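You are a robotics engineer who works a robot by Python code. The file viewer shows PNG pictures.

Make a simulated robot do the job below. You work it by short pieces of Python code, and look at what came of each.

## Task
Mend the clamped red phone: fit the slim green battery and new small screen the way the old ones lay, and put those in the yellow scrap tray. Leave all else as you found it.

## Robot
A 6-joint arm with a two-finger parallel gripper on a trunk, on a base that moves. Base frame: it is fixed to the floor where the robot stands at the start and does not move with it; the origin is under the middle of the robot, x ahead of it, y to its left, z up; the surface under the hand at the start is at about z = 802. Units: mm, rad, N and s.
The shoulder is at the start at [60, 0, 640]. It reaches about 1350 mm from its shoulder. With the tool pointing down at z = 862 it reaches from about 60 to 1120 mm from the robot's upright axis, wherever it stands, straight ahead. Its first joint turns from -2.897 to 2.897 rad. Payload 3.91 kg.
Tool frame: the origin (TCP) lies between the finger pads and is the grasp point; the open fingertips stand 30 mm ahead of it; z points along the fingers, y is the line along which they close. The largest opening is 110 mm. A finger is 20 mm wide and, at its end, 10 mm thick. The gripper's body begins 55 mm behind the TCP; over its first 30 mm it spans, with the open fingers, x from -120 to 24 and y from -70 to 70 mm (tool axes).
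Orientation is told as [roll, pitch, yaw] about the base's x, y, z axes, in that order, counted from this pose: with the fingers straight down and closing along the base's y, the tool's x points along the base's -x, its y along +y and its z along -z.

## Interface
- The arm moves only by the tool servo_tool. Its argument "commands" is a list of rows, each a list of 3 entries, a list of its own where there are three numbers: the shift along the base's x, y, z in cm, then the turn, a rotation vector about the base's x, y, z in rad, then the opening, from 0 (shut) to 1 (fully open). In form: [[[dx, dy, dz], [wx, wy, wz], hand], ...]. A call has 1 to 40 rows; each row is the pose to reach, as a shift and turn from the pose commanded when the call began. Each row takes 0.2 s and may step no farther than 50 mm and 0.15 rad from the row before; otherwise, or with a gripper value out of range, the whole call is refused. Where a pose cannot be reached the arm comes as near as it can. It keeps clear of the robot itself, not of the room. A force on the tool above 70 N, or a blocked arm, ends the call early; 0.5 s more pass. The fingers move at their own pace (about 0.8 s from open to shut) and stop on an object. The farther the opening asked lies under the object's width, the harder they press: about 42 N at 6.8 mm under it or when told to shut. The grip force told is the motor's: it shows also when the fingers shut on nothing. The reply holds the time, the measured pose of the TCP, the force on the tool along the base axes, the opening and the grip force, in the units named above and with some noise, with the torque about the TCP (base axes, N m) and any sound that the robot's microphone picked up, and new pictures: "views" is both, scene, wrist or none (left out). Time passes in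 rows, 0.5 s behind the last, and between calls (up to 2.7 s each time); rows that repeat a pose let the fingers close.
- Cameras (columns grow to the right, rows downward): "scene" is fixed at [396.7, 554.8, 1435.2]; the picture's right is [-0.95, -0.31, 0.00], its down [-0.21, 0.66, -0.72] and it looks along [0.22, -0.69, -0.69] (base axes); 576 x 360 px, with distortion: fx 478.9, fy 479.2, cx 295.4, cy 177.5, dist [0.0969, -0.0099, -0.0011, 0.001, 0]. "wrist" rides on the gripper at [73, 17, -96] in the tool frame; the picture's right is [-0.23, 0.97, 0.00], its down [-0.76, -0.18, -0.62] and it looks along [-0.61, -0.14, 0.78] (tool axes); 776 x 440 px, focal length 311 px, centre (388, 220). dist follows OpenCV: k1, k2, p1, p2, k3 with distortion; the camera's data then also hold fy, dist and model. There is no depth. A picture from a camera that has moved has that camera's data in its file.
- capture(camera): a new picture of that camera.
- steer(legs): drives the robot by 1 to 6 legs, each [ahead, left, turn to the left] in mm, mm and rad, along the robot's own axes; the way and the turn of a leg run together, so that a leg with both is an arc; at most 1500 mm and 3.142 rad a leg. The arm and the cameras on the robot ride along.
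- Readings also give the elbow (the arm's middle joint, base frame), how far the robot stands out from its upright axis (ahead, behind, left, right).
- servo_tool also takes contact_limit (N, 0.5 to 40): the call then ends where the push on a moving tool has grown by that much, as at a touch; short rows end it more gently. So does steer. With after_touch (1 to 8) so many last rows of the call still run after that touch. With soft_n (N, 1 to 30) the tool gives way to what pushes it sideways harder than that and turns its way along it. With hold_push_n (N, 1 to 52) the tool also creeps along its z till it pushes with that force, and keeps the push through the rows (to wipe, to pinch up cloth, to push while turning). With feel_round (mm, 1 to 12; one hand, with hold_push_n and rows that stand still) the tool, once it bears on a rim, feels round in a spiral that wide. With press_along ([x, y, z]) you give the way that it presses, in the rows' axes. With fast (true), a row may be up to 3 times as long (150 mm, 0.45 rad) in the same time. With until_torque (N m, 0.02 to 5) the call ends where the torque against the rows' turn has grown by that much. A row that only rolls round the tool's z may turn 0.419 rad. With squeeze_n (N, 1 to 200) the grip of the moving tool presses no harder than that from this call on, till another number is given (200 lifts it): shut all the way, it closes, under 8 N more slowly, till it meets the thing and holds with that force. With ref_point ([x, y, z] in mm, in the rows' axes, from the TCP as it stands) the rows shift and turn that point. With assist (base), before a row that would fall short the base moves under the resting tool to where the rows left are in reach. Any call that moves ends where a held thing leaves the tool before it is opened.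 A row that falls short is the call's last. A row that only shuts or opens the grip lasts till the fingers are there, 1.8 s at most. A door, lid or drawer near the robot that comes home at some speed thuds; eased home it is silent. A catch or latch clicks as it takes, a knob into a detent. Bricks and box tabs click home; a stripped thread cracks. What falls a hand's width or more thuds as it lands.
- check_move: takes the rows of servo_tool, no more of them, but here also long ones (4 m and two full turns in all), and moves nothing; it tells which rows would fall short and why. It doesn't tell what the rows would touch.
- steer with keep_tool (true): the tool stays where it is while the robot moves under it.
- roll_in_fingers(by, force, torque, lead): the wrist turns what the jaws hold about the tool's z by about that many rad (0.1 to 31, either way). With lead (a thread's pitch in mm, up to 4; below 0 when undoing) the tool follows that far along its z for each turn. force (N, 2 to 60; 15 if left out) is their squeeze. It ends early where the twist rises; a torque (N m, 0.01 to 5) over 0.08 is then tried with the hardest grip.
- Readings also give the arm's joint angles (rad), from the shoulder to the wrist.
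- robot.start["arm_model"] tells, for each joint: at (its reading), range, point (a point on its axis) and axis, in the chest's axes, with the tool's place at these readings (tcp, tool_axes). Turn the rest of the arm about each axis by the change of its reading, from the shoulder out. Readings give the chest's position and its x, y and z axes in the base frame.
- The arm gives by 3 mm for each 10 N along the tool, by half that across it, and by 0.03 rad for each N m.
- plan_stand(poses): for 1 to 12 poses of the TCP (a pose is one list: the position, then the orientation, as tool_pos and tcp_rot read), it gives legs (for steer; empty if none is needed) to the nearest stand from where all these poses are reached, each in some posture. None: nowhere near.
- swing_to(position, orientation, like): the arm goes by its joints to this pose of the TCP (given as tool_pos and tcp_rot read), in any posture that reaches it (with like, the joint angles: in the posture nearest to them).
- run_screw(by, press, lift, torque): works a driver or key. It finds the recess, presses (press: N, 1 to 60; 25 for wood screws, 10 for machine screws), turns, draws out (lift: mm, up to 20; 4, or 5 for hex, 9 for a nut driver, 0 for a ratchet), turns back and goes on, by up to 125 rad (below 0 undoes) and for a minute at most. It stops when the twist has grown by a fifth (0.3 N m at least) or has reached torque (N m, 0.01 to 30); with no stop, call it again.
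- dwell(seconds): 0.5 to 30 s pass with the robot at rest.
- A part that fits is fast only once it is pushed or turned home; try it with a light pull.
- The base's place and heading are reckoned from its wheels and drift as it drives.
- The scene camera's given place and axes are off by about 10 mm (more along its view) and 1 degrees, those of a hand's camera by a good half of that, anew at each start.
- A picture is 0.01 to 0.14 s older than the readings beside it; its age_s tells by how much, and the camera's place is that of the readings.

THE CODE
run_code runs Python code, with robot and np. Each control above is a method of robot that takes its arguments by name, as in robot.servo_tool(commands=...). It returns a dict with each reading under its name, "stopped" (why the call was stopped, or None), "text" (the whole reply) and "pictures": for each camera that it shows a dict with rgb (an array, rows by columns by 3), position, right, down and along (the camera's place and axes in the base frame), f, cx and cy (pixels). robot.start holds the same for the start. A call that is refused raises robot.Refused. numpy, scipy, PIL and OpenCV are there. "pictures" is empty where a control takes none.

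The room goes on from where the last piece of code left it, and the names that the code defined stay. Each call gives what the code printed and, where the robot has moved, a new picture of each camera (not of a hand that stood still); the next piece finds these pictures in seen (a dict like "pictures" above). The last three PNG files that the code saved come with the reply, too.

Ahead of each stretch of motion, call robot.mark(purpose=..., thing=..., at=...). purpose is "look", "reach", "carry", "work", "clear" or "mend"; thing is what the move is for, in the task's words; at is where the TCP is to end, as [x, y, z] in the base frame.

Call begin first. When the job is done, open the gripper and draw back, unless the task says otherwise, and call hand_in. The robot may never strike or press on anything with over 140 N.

Request:
begin()

```text
The code runs in /workdir/runs/start0.
time: 0.0
tool_pos: [593.7, -38.8, 986.2]
tcp_rot: [0.001, -0.002, -0.001]
ft_force: [-0.9, -0.6, 0.3]
torque: [-0.02, 0.02, 0.01]
width: 109.9
grasp_force: 0.0
joint angles: [0.073, -0.106, 0.0, 1.838, 0.002, 1.407, -0.073]
elbow: [42.6, -0.5, 1231.9]
robot x, y, heading: [-3.6, 4.7, -0.001]
stands out: [716.0, 305.0, 305.0, 305.0]
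chest position: [60.8, 0.2, 639.5]
chest axes: [[1.0, 0.0, -0.0025], [0.0, 1.0, 0.0001], [0.0025, -0.0001, 1.0]]
at 0 s; pictures: scene, wrist
```

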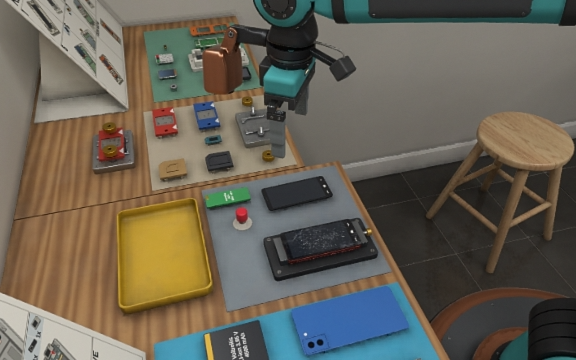

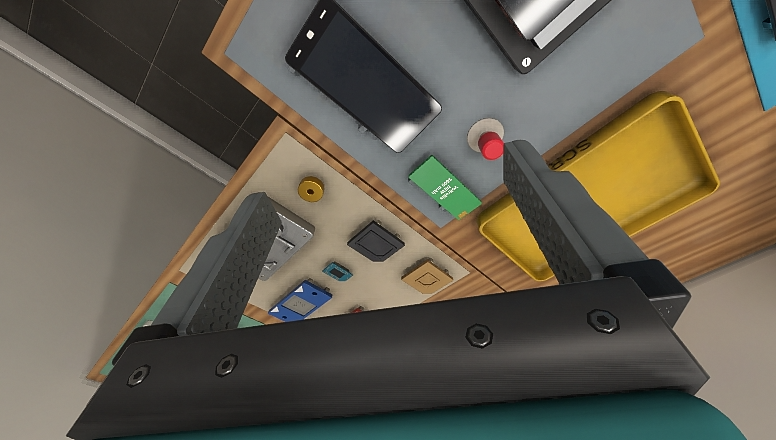

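```python
from PIL import Image
import cv2, json
print({k:(v if k not in('pictures','text') else None) for k,v in robot.start.items()})
P=robot.start['pictures']
for c in P:
    print(c,{k:(v if k!='rgb' else v.shape) for k,v in P[c].items()})
def crop(p,box,s,name):
    im=Image.fromarray(p['rgb'] if isinstance(p,dict) else p).crop(box)
    im=im.resize((int(im.width*s),int(im.height*s)),Image.BICUBIC); im.save(name)
crop(P['scene'],(180,160,400,320),6,'a.png')
crop(P['scene'],(0,0,576,360),2.5,'b.png')
crop(P['wrist'],(250,0,650,260),3.5,'c.png')
```

```text
{'stopped': None, 'text': None, 'time': 0.0, 'tool_pos': [593.7, -38.8, 986.2], 'tcp_rot': [0.001, -0.002, -0.001], 'ft_force': [-0.9, -0.6, 0.3], 'torque': [-0.02, 0.02, 0.01], 'width': 109.9, 'grasp_force': 0.0, 'joint angles': [0.073, -0.106, 0.0, 1.838, 0.002, 1.407, -0.073], 'elbow': [42.6, -0.5, 1231.9], 'robot x, y, heading': [-3.6, 4.7, -0.001], 'stands out': [716.0, 305.0, 305.0, 305.0], 'chest position': [60.8, 0.2, 639.5], 'chest axes': [[1.0, 0.0, -0.0025], [0.0, 1.0, 0.0001], [0.0025, -0.0001, 1.0]], 'pictures': None, 'arm_model': {'at': [0.074, -0.10629, 0.0, 1.83748, 0.00087, 1.40674, -0.074], 'range': [[-2.86234, 2.86234], [-1.46608, 2.05949], [0.0, 0.0], [0.03491, 2.56563], [-2.86234, 2.86234], [-2.00713, 2.00713], [-3.00197, 3.00197]], 'point': [[-1.2, 0.1, -149.3], [-1.6, 0.1, 0.7], [-20.9, 1.5, 177.5], [-19.9, 1.4, 595.0], [159.8, -11.9, 613.1], [526.2, -39.1, 554.6], [526.7, -39.1, 484.6]], 'axis': [[0.0025, -0.0001, -1.0], [0.074, 0.9973, 0.0001], [0.0, 0.0, 0.0], [0.074, 0.9973, 0.0001], [0.9849, -0.0731, -0.1572], [0.0741, 0.9972, 0.0009], [0.0062, 0.0005, -1.0]], 'slides': [False, False, False, False, False, False, False], 'tcp': [527.5, -39.0, 349.6], 'tool_axes': [[-1.0, 0.0003, -0.0062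], [0.0003, 1.0, 0.0005], [0.0062, 0.0005, -1.0]]}}
scene {'position': array([ 396.7,  554.8, 1435.2]), 'right': array([-0.9518, -0.3066,  0.    ]), 'down': array([-0.2114,  0.6564, -0.7242]), 'along': array([ 0.222 , -0.6893, -0.6896]), 'f': 478.9, 'cx': 295.4, 'cy': 177.5, 'fy': 479.2, 'dist': array([ 0.0969, -0.0099, -0.0011,  0.001 ,  0.    ]), 'model': 'radial', 'age_s': 0.105, 'rgb': (360, 576, 3)}
wrist {'position': array([ 519.3,  -21.8, 1081.2]), 'right': array([2.269e-01, 9.739e-01, 8.000e-04]), 'down': array([ 0.7609, -0.1777,  0.6241]), 'along': array([ 0.608 , -0.141 , -0.7813]), 'f': 310.7, 'cx': 388.0, 'cy': 220.0, 'age_s': 0.114, 'rgb': (440, 776, 3)}
at 0 s; pictures: a.png, b.png, c.png
```

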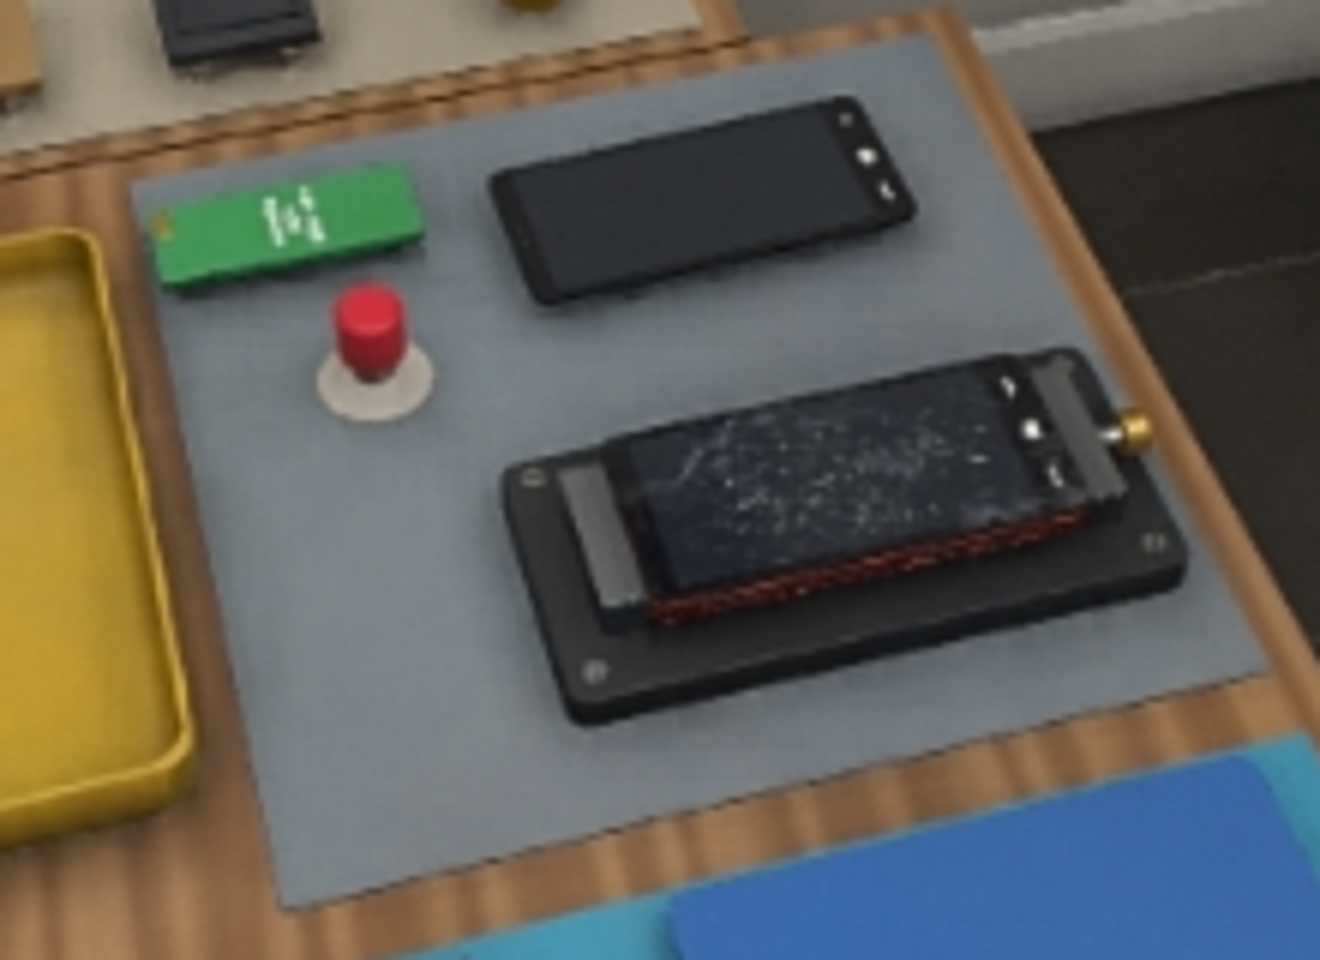

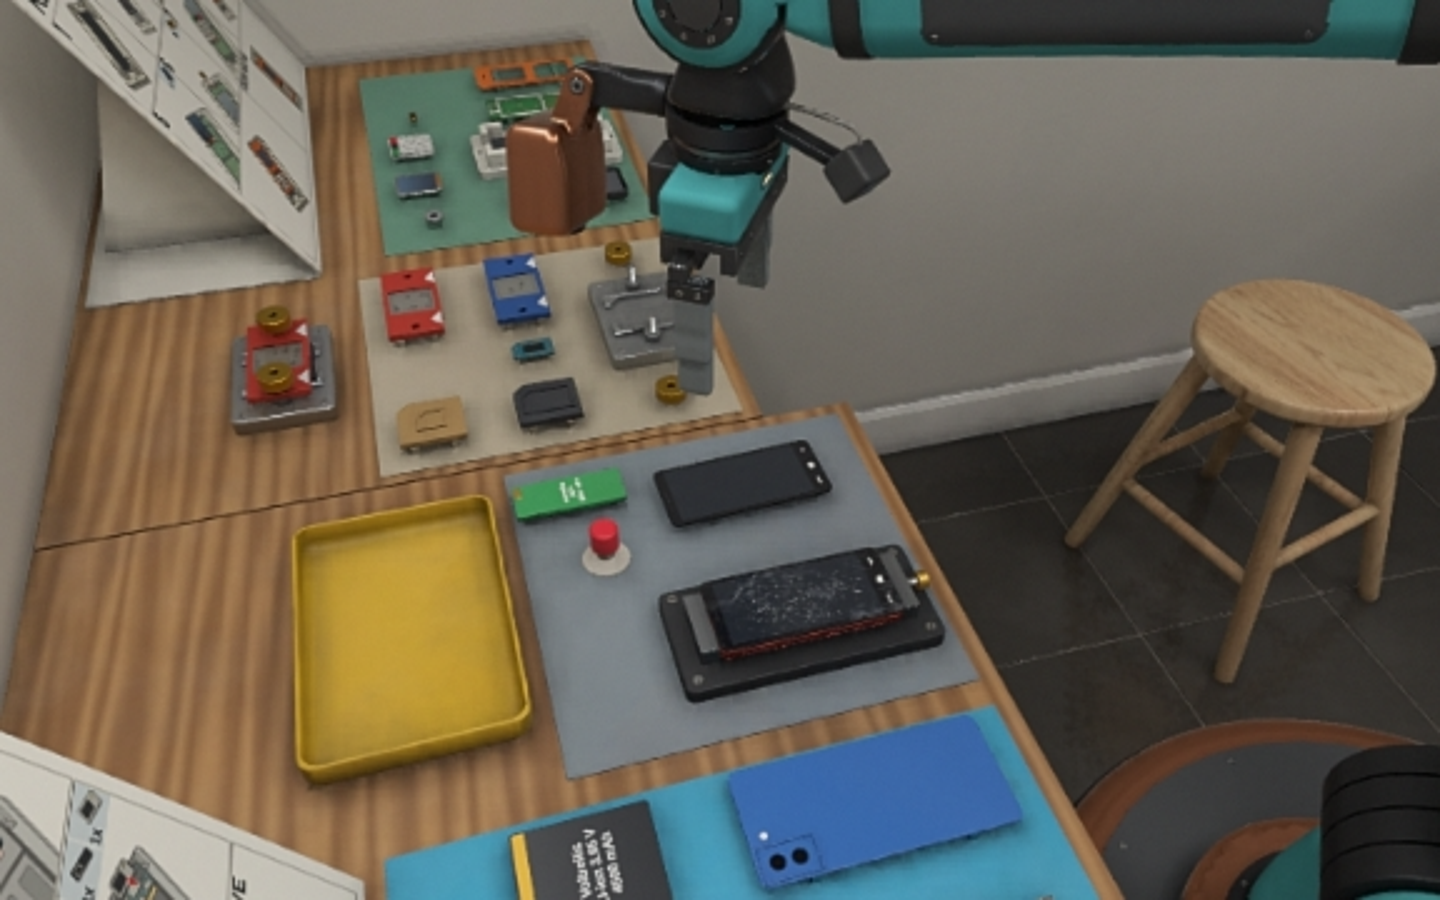

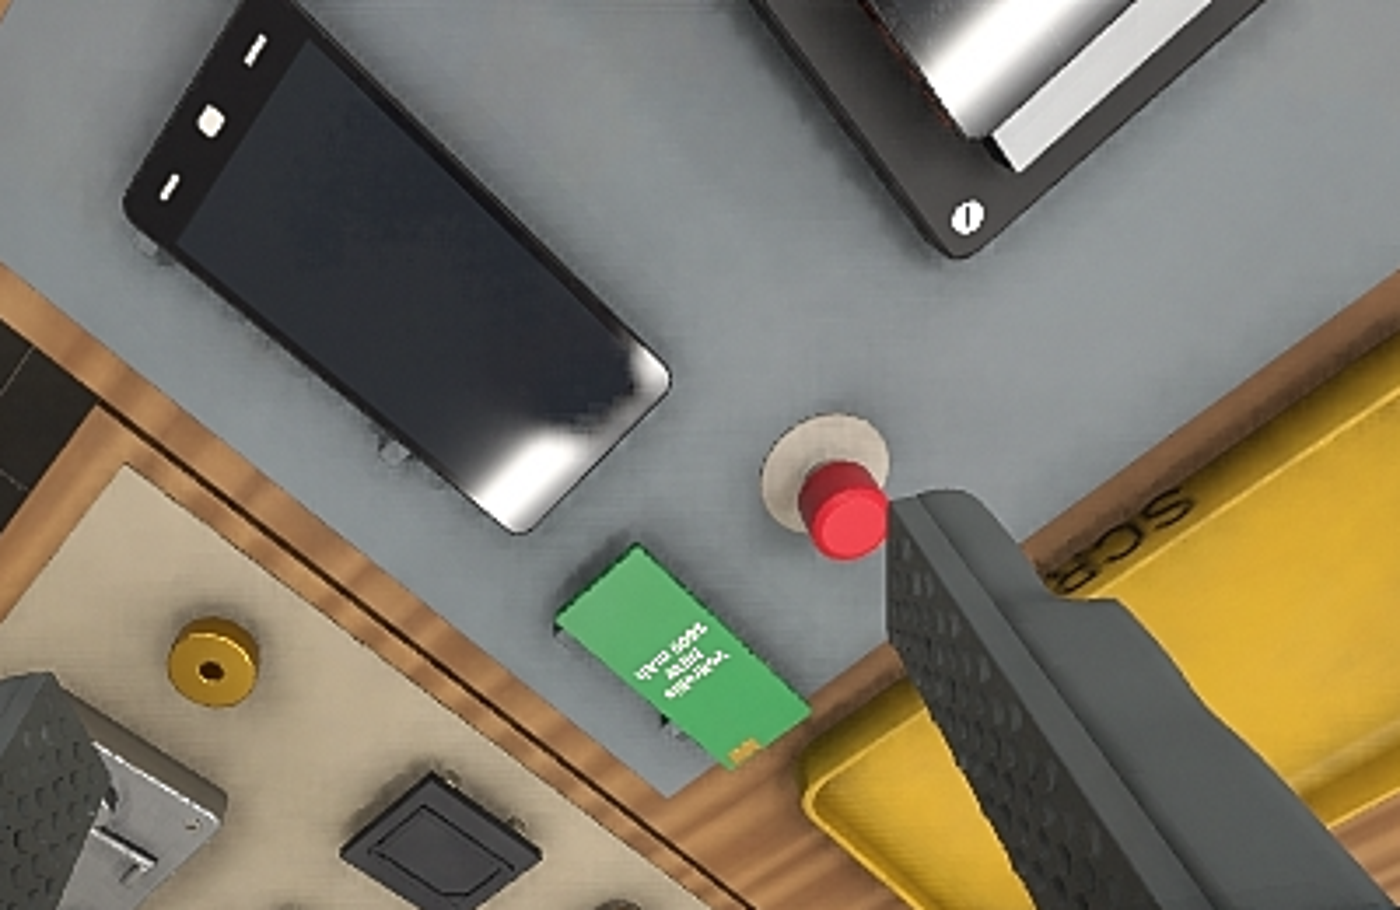

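```python
def cap(cam,n=1):
    ims=[];ps=[]
    for i in range(n):
        r=robot.capture(camera=cam); p=r['pictures'][cam]; ims.append(p['rgb'].astype(float)); ps.append(p)
    p=dict(ps[-1]); p['rgb']=np.clip(np.mean(ims,0)+.5,0,255).astype(np.uint8); p['fl']=np.mean(ims,0)
    for k in('position','right','down','along'): p[k]=np.mean([q[k] for q in ps],0)
    p['r']={k:v for k,v in r.items() if k not in('pictures',)}
    return p
def ray(p,u,v):
    K=np.array([[p['f'],0,p['cx']],[0,p.get('fy',p['f']),p['cy']],[0,0,1.]])
    if 'dist' in p:
        x,y=cv2.undistortPoints(np.array([[[u,v]]],float),K,np.array(p['dist'])).ravel()
    else: x,y=(u-p['cx'])/p['f'],(v-p['cy'])/p['f']
    d=x*np.array(p['right'])+y*np.array(p['down'])+np.array(p['along'])
    return np.array(p['position'],float),d/np.linalg.norm(d)
def bp(p,u,v,z):
    o,d=ray(p,u,v); return o+d*(z-o[2])/d[2]
def proj(p,X):
    X=np.atleast_2d(np.array(X,float))-p['position']
    c=np.stack([X@p['right'],X@p['down'],X@p['along']],1)
    x,y=c[:,0]/c[:,2],c[:,1]/c[:,2]
    if 'dist' in p:
        k1,k2,p1,p2,k3=p['dist']; r2=x*x+y*y; g=1+k1*r2+k2*r2**2+k3*r2**3
        x,y=x*g+2*p1*x*y+p2*(r2+2*x*x), y*g+p1*(r2+2*y*y)+2*p2*x*y
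    return np.stack([p['f']*x+p['cx'],p.get('fy',p['f'])*y+p['cy']],1)
def tri(obs):
    A=np.zeros((3,3));b=np.zeros(3);R=[]
    for p,u,v in obs:
        o,d=ray(p,u,v);M=np.eye(3)-np.outer(d,d);A+=M;b+=M@o;R.append((o,M))
    X=np.linalg.solve(A,b); return X,[round(float(np.linalg.norm(M@(X-o))),2) for o,M in R]
def ortho(p,x0,x1,y0,y1,z,s=4,name=None,grid=10,gam=1.0):
    # picture: up = +x, left = +y
    xs=np.arange(x1,x0,-1/s);ys=np.arange(y1,y0,-1/s)
    Y,X=np.meshgrid(ys,xs);uv=proj(p,np.stack([X.ravel(),Y.ravel(),np.full(X.size,z)],1)).astype(np.float32)
    im=cv2.remap(p['rgb'],uv[:,0].reshape(X.shape),uv[:,1].reshape(X.shape),cv2.INTER_CUBIC)
    if gam!=1: im=(255*(im/255.)**gam).astype(np.uint8)
    if grid:
        im=im.copy()
        for x in range(int(np.ceil(x0/grid)*grid),int(x1),grid):
            r=int((x1-x)*s);cv2.line(im,(0,r),(8,r),(255,255,0),1);cv2.putText(im,str(x),(10,r+4),0,0.4,(255,255,0),1)
        for y in range(int(np.ceil(y0/grid)*grid),int(y1),grid):
            c=int((y1-y)*s);cv2.line(im,(c,0),(c,8),(255,255,0),1);cv2.putText(im,str(y),(c-12,20),0,0.4,(255,255,0),1)
    if name: Image.fromarray(im).save(name)
    return im
S0=cap('scene',16);W0=cap('wrist',16)
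print(W0['r']['text'])
crop(S0,(250,200,390,290),10,'a.png')
ortho(S0,370,800,-190,160,802,3,'b.png',20)
ortho(W0,370,800,-190,160,802,3,'c.png',20)
```

```text
taken
at 0 s; pictures: a.png, b.png, c.png
```

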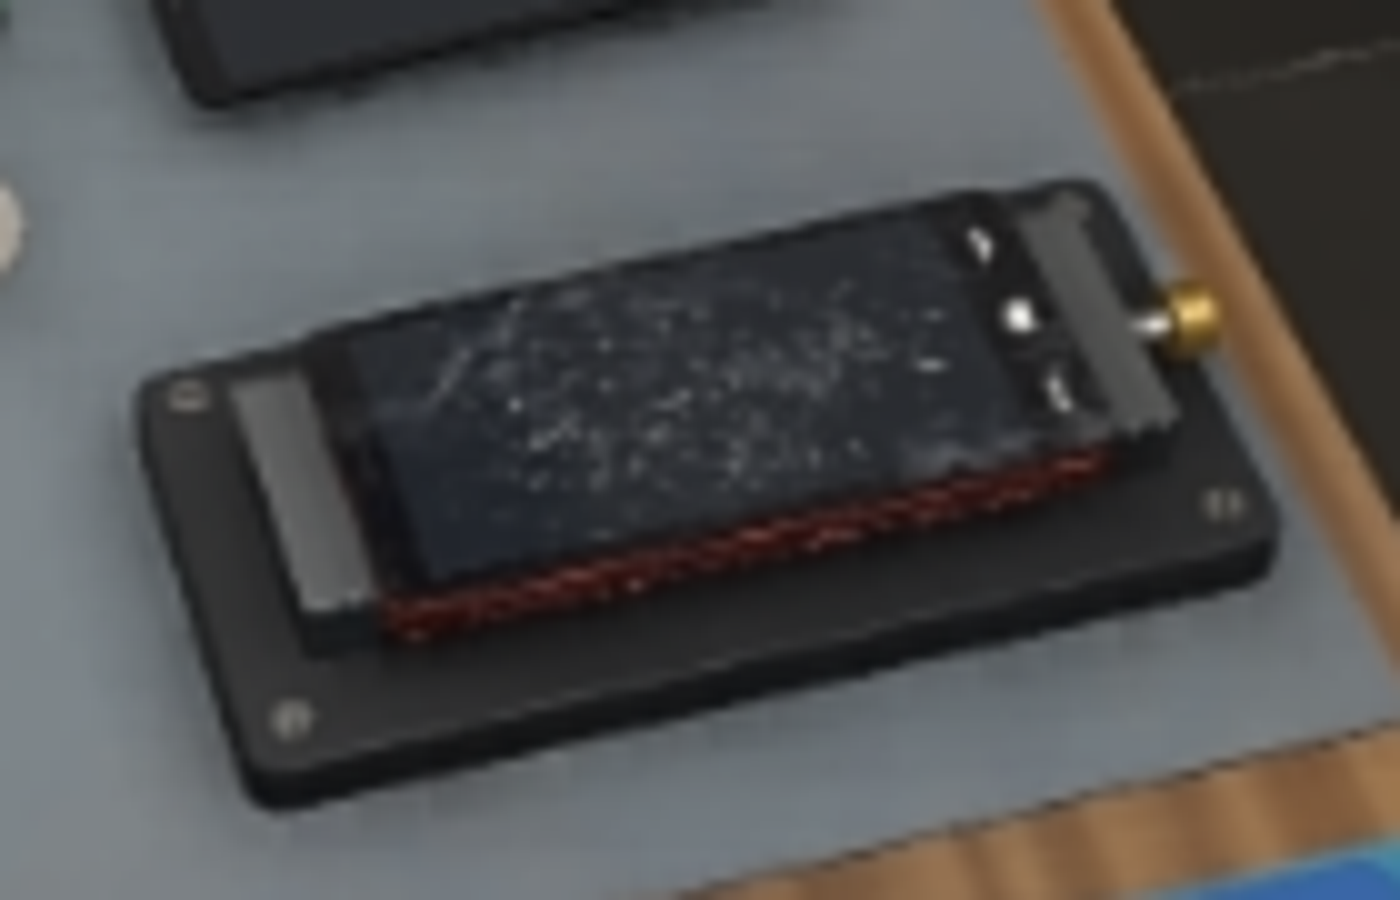

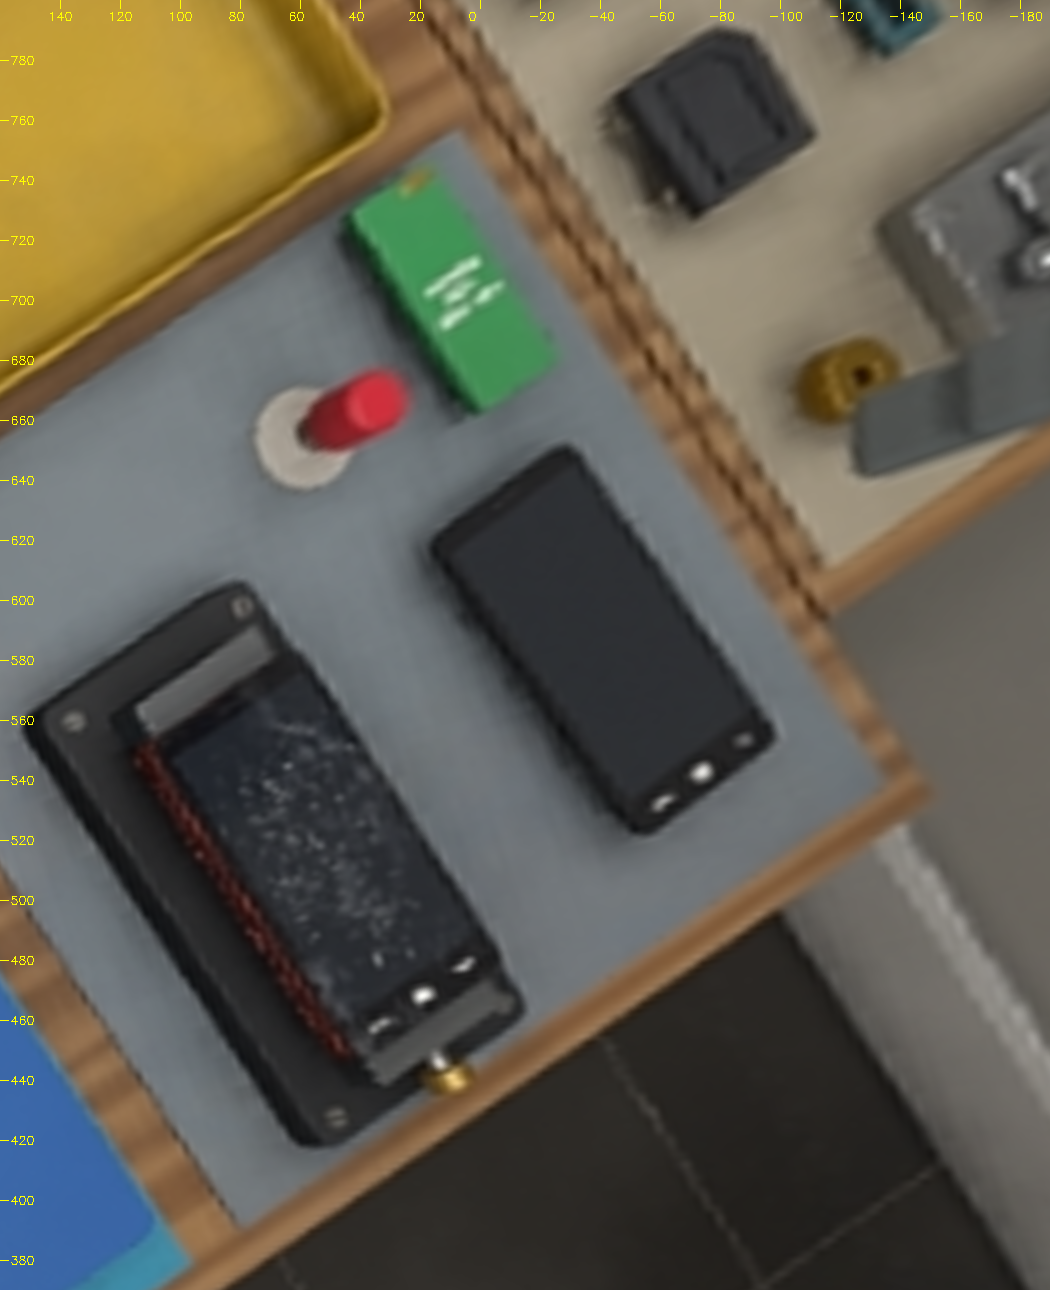

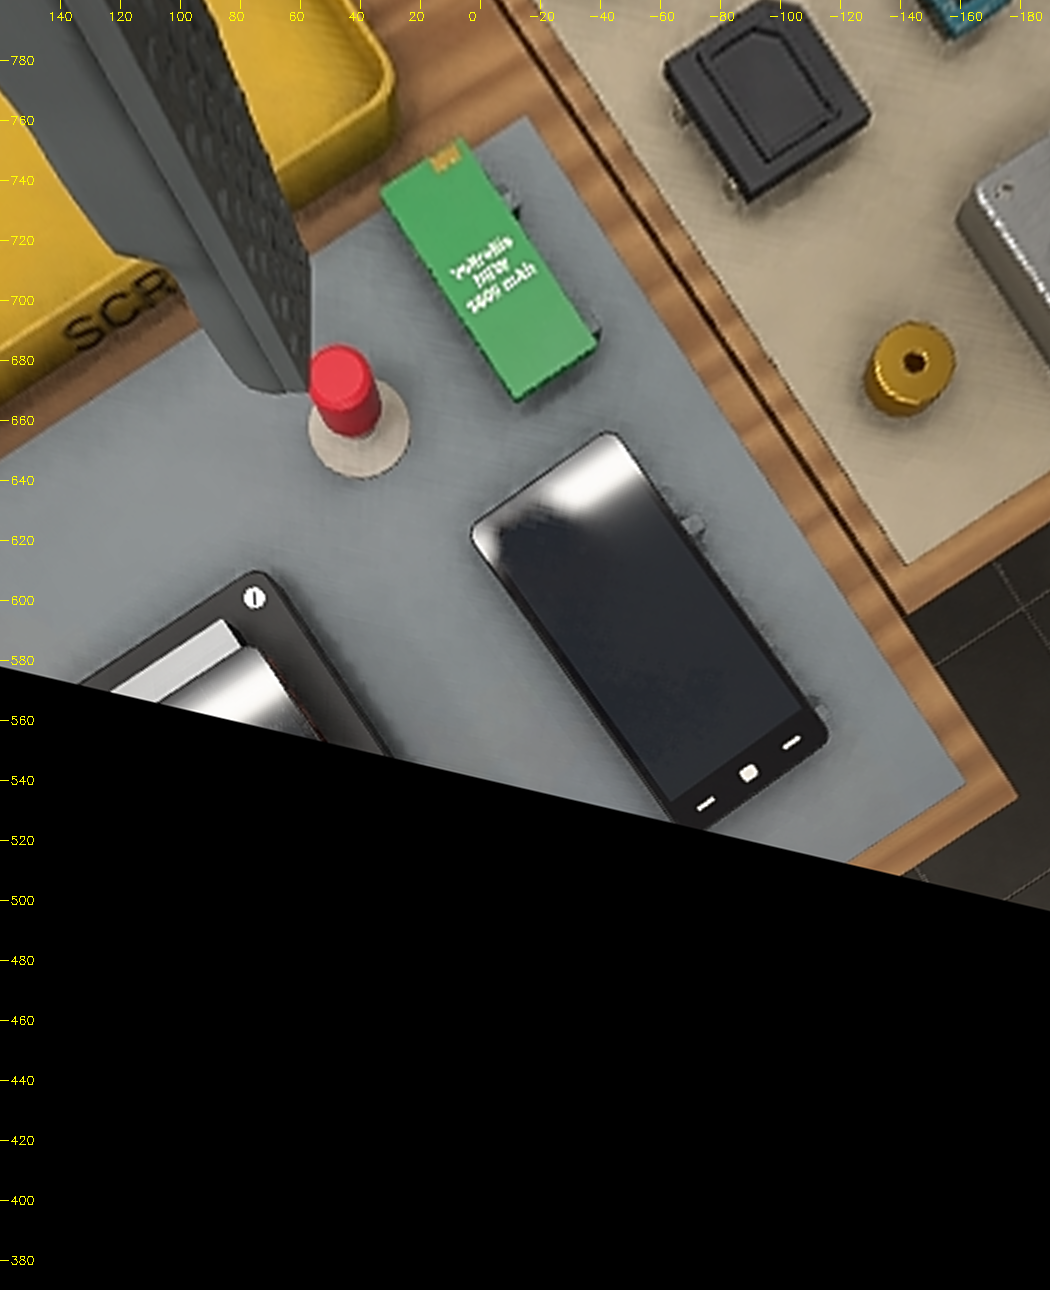

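```python
from scipy.spatial.transform import Rotation as Rot
R0=np.diag([-1.,1,-1])
def Rtool(rpy): return Rot.from_euler('xyz',rpy).as_matrix()@R0
st=robot.start
Rt=Rtool(st['tcp_rot']);T=np.array(st['tool_pos'])
print(Rt.T@(W0['position']-T),Rt.T@W0['right'],Rt.T@W0['down'],Rt.T@W0['along'])
def overlay(p,pts,box,s,name,lines=[],gam=1.0):
    im=np.array(Image.fromarray(p['rgb']).crop(box).resize((int((box[2]-box[0])*s),int((box[3]-box[1])*s)),Image.BICUBIC))
    if gam!=1: im=(255*(im/255.)**gam).astype(np.uint8)
    f=lambda X:((proj(p,X)+0.5-np.array(box[:2]))*s-0.5)
    if len(pts):
        for u,v in f(pts): cv2.circle(im,(int(round(u)),int(round(v))),3,(0,255,255),1)
    for L in lines: cv2.polylines(im,[np.round(f(L)).astype(np.int32)],False,(0,255,255),1)
    Image.fromarray(im).save(name)
def fing(T,Rt,w):
    L=[]
    for s in(1,-1):
        L.append(np.array([[10,s*w/2,-20],[10,s*w/2,30],[-10,s*w/2,30],[-10,s*w/2,-20]])@Rt.T+T)
        L.append(np.array([[10,s*w/2,30],[10,s*(w/2+10),30],[10,s*(w/2+10),10]])@Rt.T+T)
    return L
overlay(W0,[],(470,120,670,320),6,'a.png',fing(T,Rt,110),0.6)
overlay(W0,[],(130,170,330,370),6,'b.png',fing(T,Rt,110),0.6)
crop(W0,(440,0,640,100),7,'c.png')
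```

```text
[ 74.22681409  17.02073168 -95.13167066] [-2.25927135e-01  9.74126274e-01  6.25979697e-04] [-0.762324   -0.17631635 -0.62275323] [-0.60657688 -0.14117437  0.78237393]
at 0 s; pictures: a.png, b.png, c.png
```

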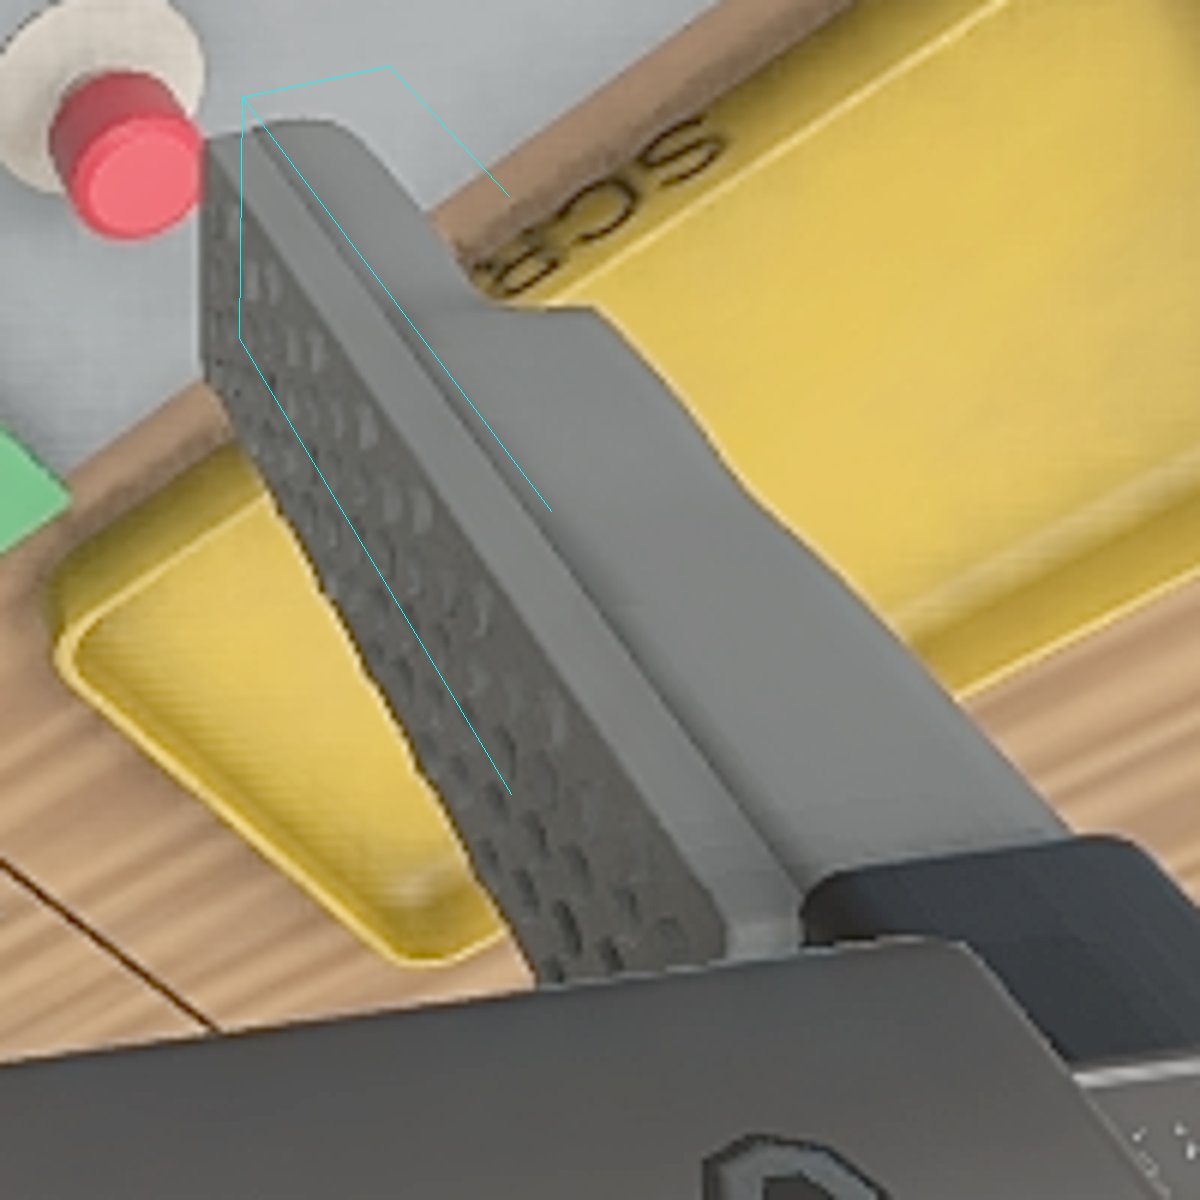

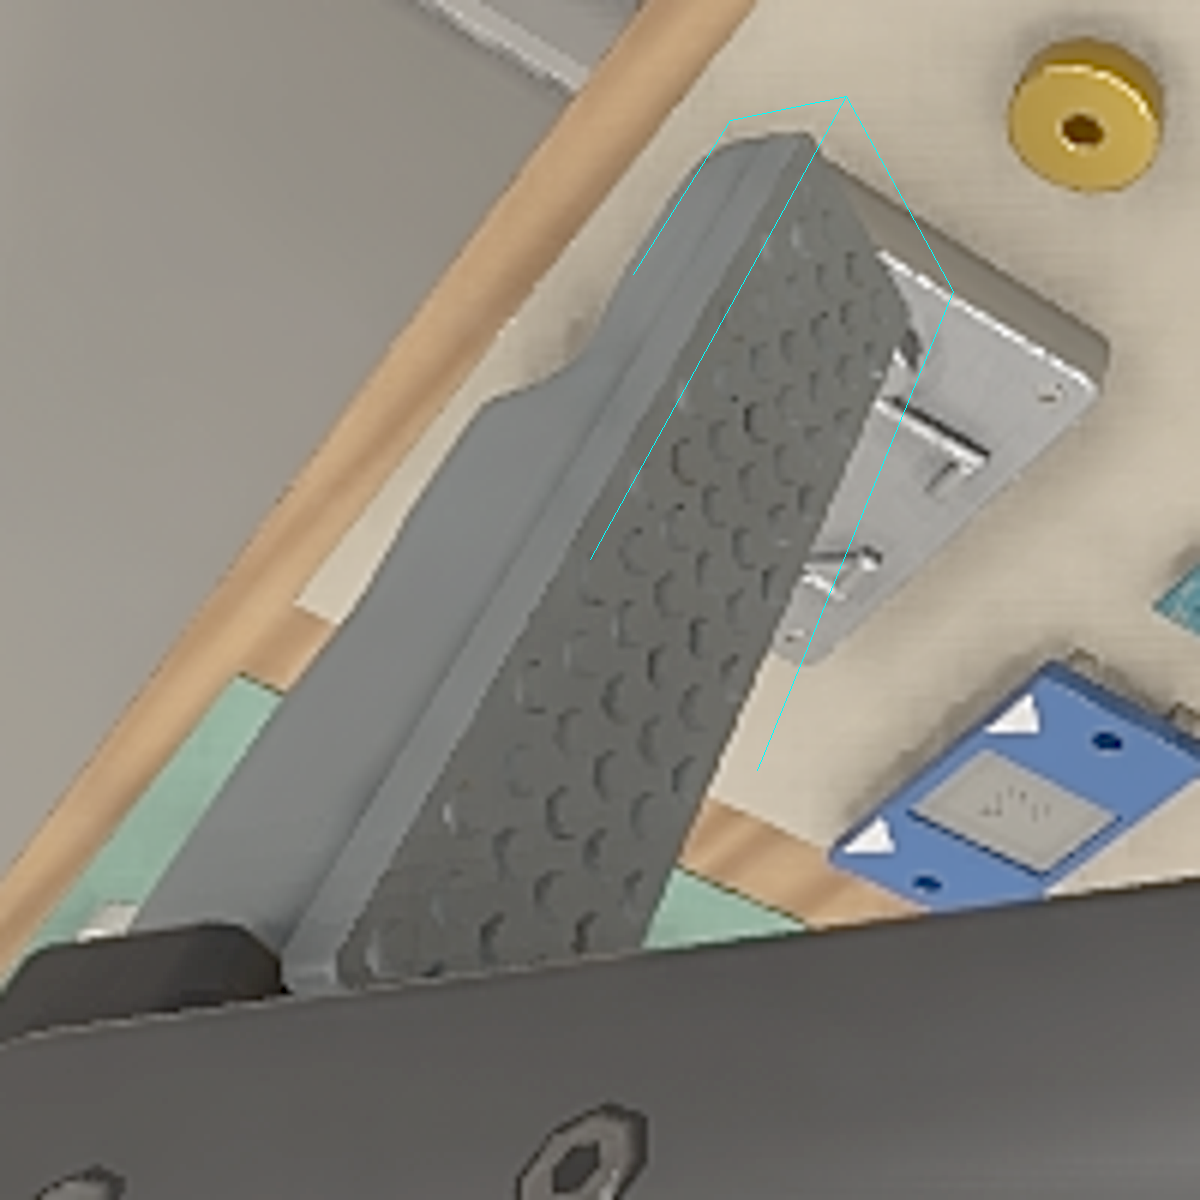

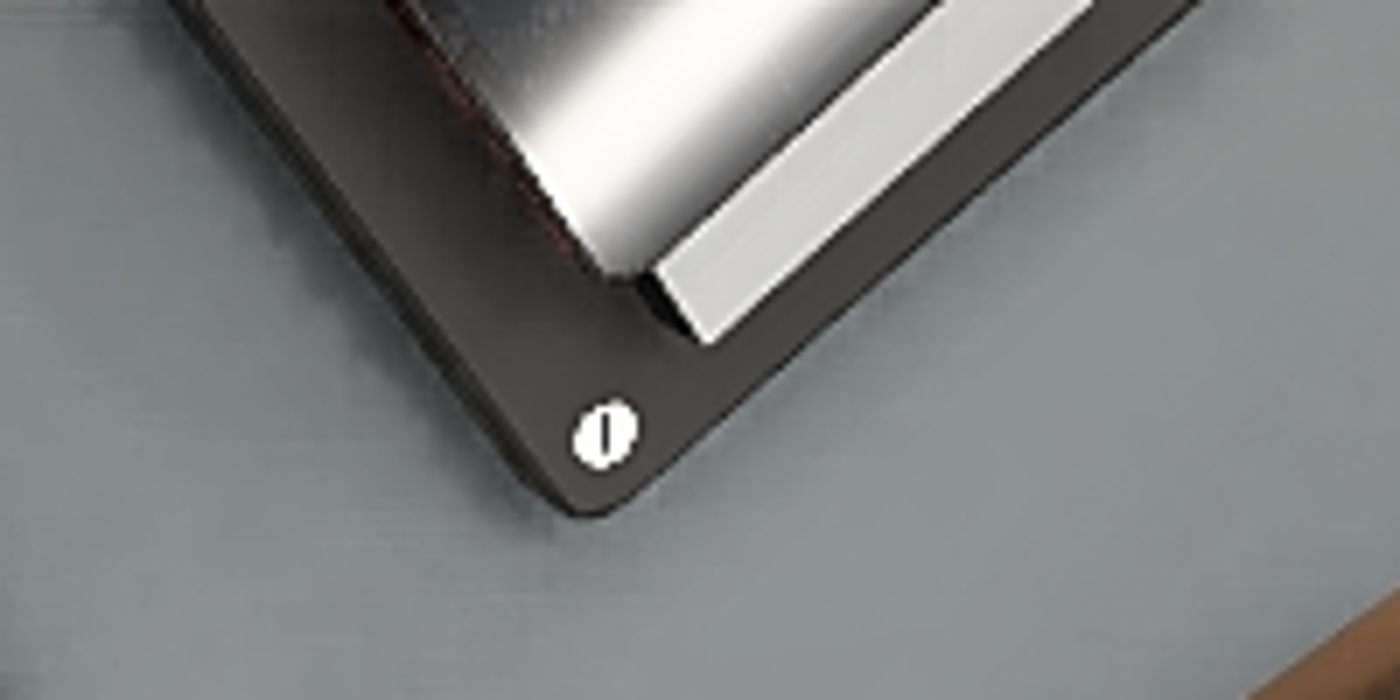

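```python
for i in range(4):
    r=robot.capture(camera='wrist');p=r['pictures']['wrist'];print(p['position'],p['right'],p['along'],[k for k in r])
from scipy.ndimage import map_coordinates, gaussian_filter1d
def edge(p,a,b,n=20,hw=3.0,sign=0,chan=None,trim=0.0):
    # subpixel edge points between pixel a and b
    F=p.get('fl',p['rgb'].astype(float)); a=np.array(a,float);b=np.array(b,float)
    t=(b-a)/np.linalg.norm(b-a);nv=np.array([-t[1],t[0]]);out=[]
    ss=np.arange(-hw-1,hw+1.01,0.1)
    for k in np.linspace(trim,1-trim,n):
        c=a+(b-a)*k;pr=0
        for dt in(-1,-.5,0,.5,1):
            q=c[None]+ss[:,None]*nv+dt*t
            pr=pr+np.stack([map_coordinates(F[...,j],[q[:,1],q[:,0]],order=1,mode='nearest') for j in range(3)],1)
        pr=pr/5
        g=gaussian_filter1d(pr,5,axis=0,order=1)
        if chan is not None: g=g@np.array(chan,float); g=g*sign if sign else abs(g)
        elif sign: g=g.mean(1)*sign
        else: g=np.linalg.norm(g,axis=1)
        g[:10]=0;g[-10:]=0
        j=np.argmax(g);out.append(np.r_[c+ss[j]*nv,g[j]*10])
    return np.array(out)
def z2p(box,s,u,v): return ((u+.5)/s-.5+box[0],(v+.5)/s-.5+box[1])
bA=(470,120);bB=(130,170)
FE={'R_near':(z2p(bA,6,240,190),z2p(bA,6,700,880)),'R_tip':(z2p(bA,6,200,165),z2p(bA,6,199,345)),'R_far':(z2p(bA,6,225,410),z2p(bA,6,525,970)),
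    'L_near':(z2p(bB,6,795,170),z2p(bB,6,355,935)),'L_tip':(z2p(bB,6,825,160),z2p(bB,6,900,295)),'L_far':(z2p(bB,6,895,350),z2p(bB,6,650,930))}
FEp={}
for k,(a,b) in FE.items():
    e=edge(W0,a,b,24,2.0);FEp[k]=e
    c=e[:,:2].mean(0);u,s,vt=np.linalg.svd(e[:,:2]-c);res=(e[:,:2]-c)@vt[1]
    print(k,c.round(2),vt[0].round(4),res.round(1))
```

```text
[ 519.3  -21.8 1081.2] [2.269e-01 9.739e-01 8.000e-04] [ 0.608  -0.141  -0.7813] ['stopped', 'text', 'taken', 'pictures']
[ 519.3  -21.8 1081.2] [2.269e-01 9.739e-01 8.000e-04] [ 0.608  -0.141  -0.7813] ['stopped', 'text', 'taken', 'pictures']
[ 519.3  -21.8 1081.2] [2.269e-01 9.739e-01 8.000e-04] [ 0.608  -0.141  -0.7813] ['stopped', 'text', 'taken', 'pictures']
[ 519.3  -21.8 1081.2] [2.269e-01 9.739e-01 8.000e-04] [ 0.608  -0.141  -0.7813] ['stopped', 'text', 'taken', 'pictures']
R_near [547.66 208.92] [0.5561 0.8311] [-0.  -0.1 -0.1  0.  -0.1 -0.1  0.1  0.   0.1 -0.1  0.1  0.1  0.2  0.1
  0.   0.1  0.   0.  -0.  -0.1 -0.  -0.  -0.1 -0.1]
R_tip [502.64 162.08] [6.e-04 1.e+00] [ 0.1 -0.  -0.  -0.   0.1  0.  -0.1 -0.1  0.   0.   0.  -0.  -0.  -0.
 -0.  -0.  -0.  -0.   0.   0.   0.   0.   0.   0. ]
R_far [532.2  234.52] [0.4783 0.8782] [ 0.1 -0.2 -0.   0.1 -0.4  0.3  0.1 -0.2  0.2  0.1  0.  -0.3  0.1  0.2
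  0.1 -0.3  0.2  0.1  0.1 -0.6 -0.   0.1  0.1  0.1]
L_near [224.18 260.96] [-0.4938  0.8696] [ 0.1 -0.2 -0.1  0.1  0.1 -0.2 -0.   0.   0.3  0.1  0.   0.2 -0.2 -0.2
 -0.1  0.1  0.  -0.1  0.   0.1  0.1 -0.1  0.  -0. ]
L_tip [274.02 207.12] [0.4354 0.9003] [ 1.1  0.  -0.4 -0.7 -0.7 -0.6 -0.9 -0.9  0.8  0.7  0.6  0.5  0.4  0.4
  0.3  0.7  0.4  0.1 -0.2 -0.6 -0.4 -0.2 -0.2 -0.2]
L_far [258.32 276.25] [-0.3934  0.9194] [ 0.4 -0.3 -0.   0.1 -0.1 -0.1  0.1 -0.1  0.3 -0.5 -0.2  0.1 -0.   0.1
  0.  -0.1  0.2 -0.   0.1  0.1 -0.1  0.1 -0.  -0.1]
at 0 s; pictures: none, as the robot has not moved
```

```python
from scipy.optimize import least_squares
def camR(p):
    M=np.stack([p['right'],p['down'],p['along']],1).astype(float);u,s,vt=np.linalg.svd(M);return u@vt
Cn=np.array([73.,17,-96]); 
Rn=Rt.T@camR(W0)
# nominal mount: right has no z part
print(Rn.round(4))
FL={'R_near':([10,55,0],[0,0,1]),'R_tip':([0,55,30],[1,0,0]),'R_far':([-10,55,0],[0,0,1]),'L_near':([10,-55,0],[0,0,1]),'L_tip':([0,-55,30],[1,0,0]),'L_far':([-10,-55,0],[0,0,1])}
def lineres(C,R,P0,D,uv,f=310.7):
    n=R.T@np.cross(np.array(P0,float)-C,D)
    return (n[0]*(uv[:,0]-388)+n[1]*(uv[:,1]-220)+n[2]*f)/np.hypot(n[0],n[1])
def fres(x,free=True):
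    C=Cn+x[:3];R=Rot.from_rotvec(x[3:6]).as_matrix()@Rn;out=[]
    for k,(P0,D) in FL.items():
        P0=np.array(P0,float);P0[0]*=1+x[6]/10;P0[1]*=1+x[7]/55
        out.append(lineres(C,R,P0,D,FEp[k][:,:2]+0.5*x[8])/ (0.6 if k!='L_tip' else 2))
    return np.r_[np.concatenate(out),x[:3]/4,x[3:6]/0.007,x[6]/0.5,x[7]/0.3,x[8]/0.5]
s=least_squares(fres,np.zeros(9));print(s.x.round(4),np.sqrt(np.diag(np.linalg.inv(s.jac.T@s.jac))).round(4));print(fres(s.x)[:144].reshape(6,24)[:,::4].round(2))
```

```text
[[-2.259e-01 -7.623e-01 -6.066e-01]
 [ 9.742e-01 -1.763e-01 -1.412e-01]
 [ 6.000e-04 -6.228e-01  7.824e-01]]
[ 2.5659e+00  3.1591e+00  2.1561e+00  1.2000e-03 -2.0000e-03 -4.7000e-03
 -3.2300e-01  2.1400e-02  4.3000e-02] [0.4438 0.3346 0.7154 0.0012 0.002  0.0024 0.0644 0.2927 0.4954]
[[ 0.21  0.28  0.02 -0.25 -0.01  0.06]
 [ 0.03  0.01 -0.   -0.02 -0.03  0.12]
 [ 0.28 -0.65  0.26  0.17  0.24 -0.19]
 [-0.06 -0.12 -0.36  0.41  0.01 -0.05]
 [-0.18  0.6  -0.31 -0.23 -0.39 -0.16]
 [-0.72  0.07 -0.48 -0.02 -0.4   0.05]]
at 0 s; pictures: none, as the robot has not moved
```

```python
MX=s.x[:6].copy()
def toolpose(p):
    R=camR(p.get('raw',p))@Rn.T; return np.array(p.get('raw',p)['position'])-R@Cn,R
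def fix(p,x=None):
    x=MX if x is None else x
    raw=p.get('raw',{k:p[k] for k in('position','right','down','along')})
    q=dict(p);q['raw']=raw;T,R=toolpose(q)
    Rc=R@Rot.from_rotvec(x[3:6]).as_matrix()@Rn
    q['position']=T+R@(Cn+x[:3]);q['right'],q['down'],q['along']=Rc.T;return q
W0=fix(W0);print(toolpose(W0))
def o2w(x1,y1,s,z,u,v): return np.array([x1-v/s,y1-u/s,z])
Wraw=dict(W0);Wraw.update(W0['raw'])
pairs={'matFR':((458,130),(526,116)),'matNR':((884,779),(965,783)),'beige':((833,571),(906,565)),'screw':((242,606),(254,597)),'home':((702,771),(748,772)),'k1':((662,802),(705,803)),'k2':((743,740),(791,742)),
'knob':((381,400),(340,376)),'gold':((416,180),(446,158)),'bat1':((349,212),(380,191)),'bat2':((557,358),(598,342)),'nut':((863,375),(915,361)),'blk':((816,131),(871,114)),'tab':((934,792),(1018,796))}
PX={k:(proj(S0,o2w(800,160,3,802,*a))[0],proj(Wraw,o2w(800,160,3,802,*b))[0]) for k,(a,b) in pairs.items()}
S0raw=dict(S0)
def sfix(p,x):
    q=dict(p);R=Rot.from_rotvec(x[3:6]).as_matrix()@camR(S0raw);q['position']=S0raw['position']+x[:3];q['right'],q['down'],q['along']=R.T;return q
keys=list(PX)
def sres(x):
    q=sfix(S0,x);out=[x[:3]/10,x[3:6]/0.017]
    for i,k in enumerate(keys):
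        X=x[6+3*i:9+3*i];out+=[(proj(q,X)[0]-PX[k][0])/0.6,(proj(W0,X)[0]-PX[k][1])/0.6]
        if k in('matFR','matNR','beige','tab'): out.append([(X[2]-802)/0.7])
    return np.concatenate(out)
x0=np.r_[np.zeros(6),np.concatenate([bp(W0,*PX[k][1],805) for k in keys])]
s2=least_squares(sres,x0);SX=s2.x[:6];print(SX.round(4),s2.cost)
for i,k in enumerate(keys):print(k,s2.x[6+3*i:9+3*i].round(1))
S0=sfix(S0,SX)
ortho(S0,400,640,-40,180,822,5,'a.png',20,0.7)
ortho(S0,560,960,-20,340,802,3,'b.png',20)
```

```text
(array([592.47494719, -38.77717494, 985.32923994]), array([[-9.99997500e-01,  9.97999336e-04,  2.00099667e-03],
       [ 9.99997833e-04,  9.99999002e-01,  9.97999336e-04],
       [-1.99999867e-03,  9.99997833e-04, -9.99997500e-01]]))
[ 6.9047 -1.4617  2.7101 -0.0129  0.0088 -0.0076] 3.1031162262110437
matFR [757.8 -11.3 802. ]
matNR [ 537.6 -157.7  802. ]
beige [ 609.5 -138.   802.1]
screw [593.9  73.1 815.5]
home [539.8 -83.3 812.9]
k1 [529.9 -69.6 813. ]
k2 [549.4 -96.8 813.3]
knob [653.8  42.  833.4]
gold [734.4  13.6 813.6]
bat1 [724.7  34.8 812.3]
bat2 [676.6 -34.9 812.5]
nut [ 669.5 -134.7  815.4]
blk [ 751.2 -122.2  811.5]
tab [ 533.4 -175.3  801.9]
at 0 s; pictures: a.png, b.png
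```

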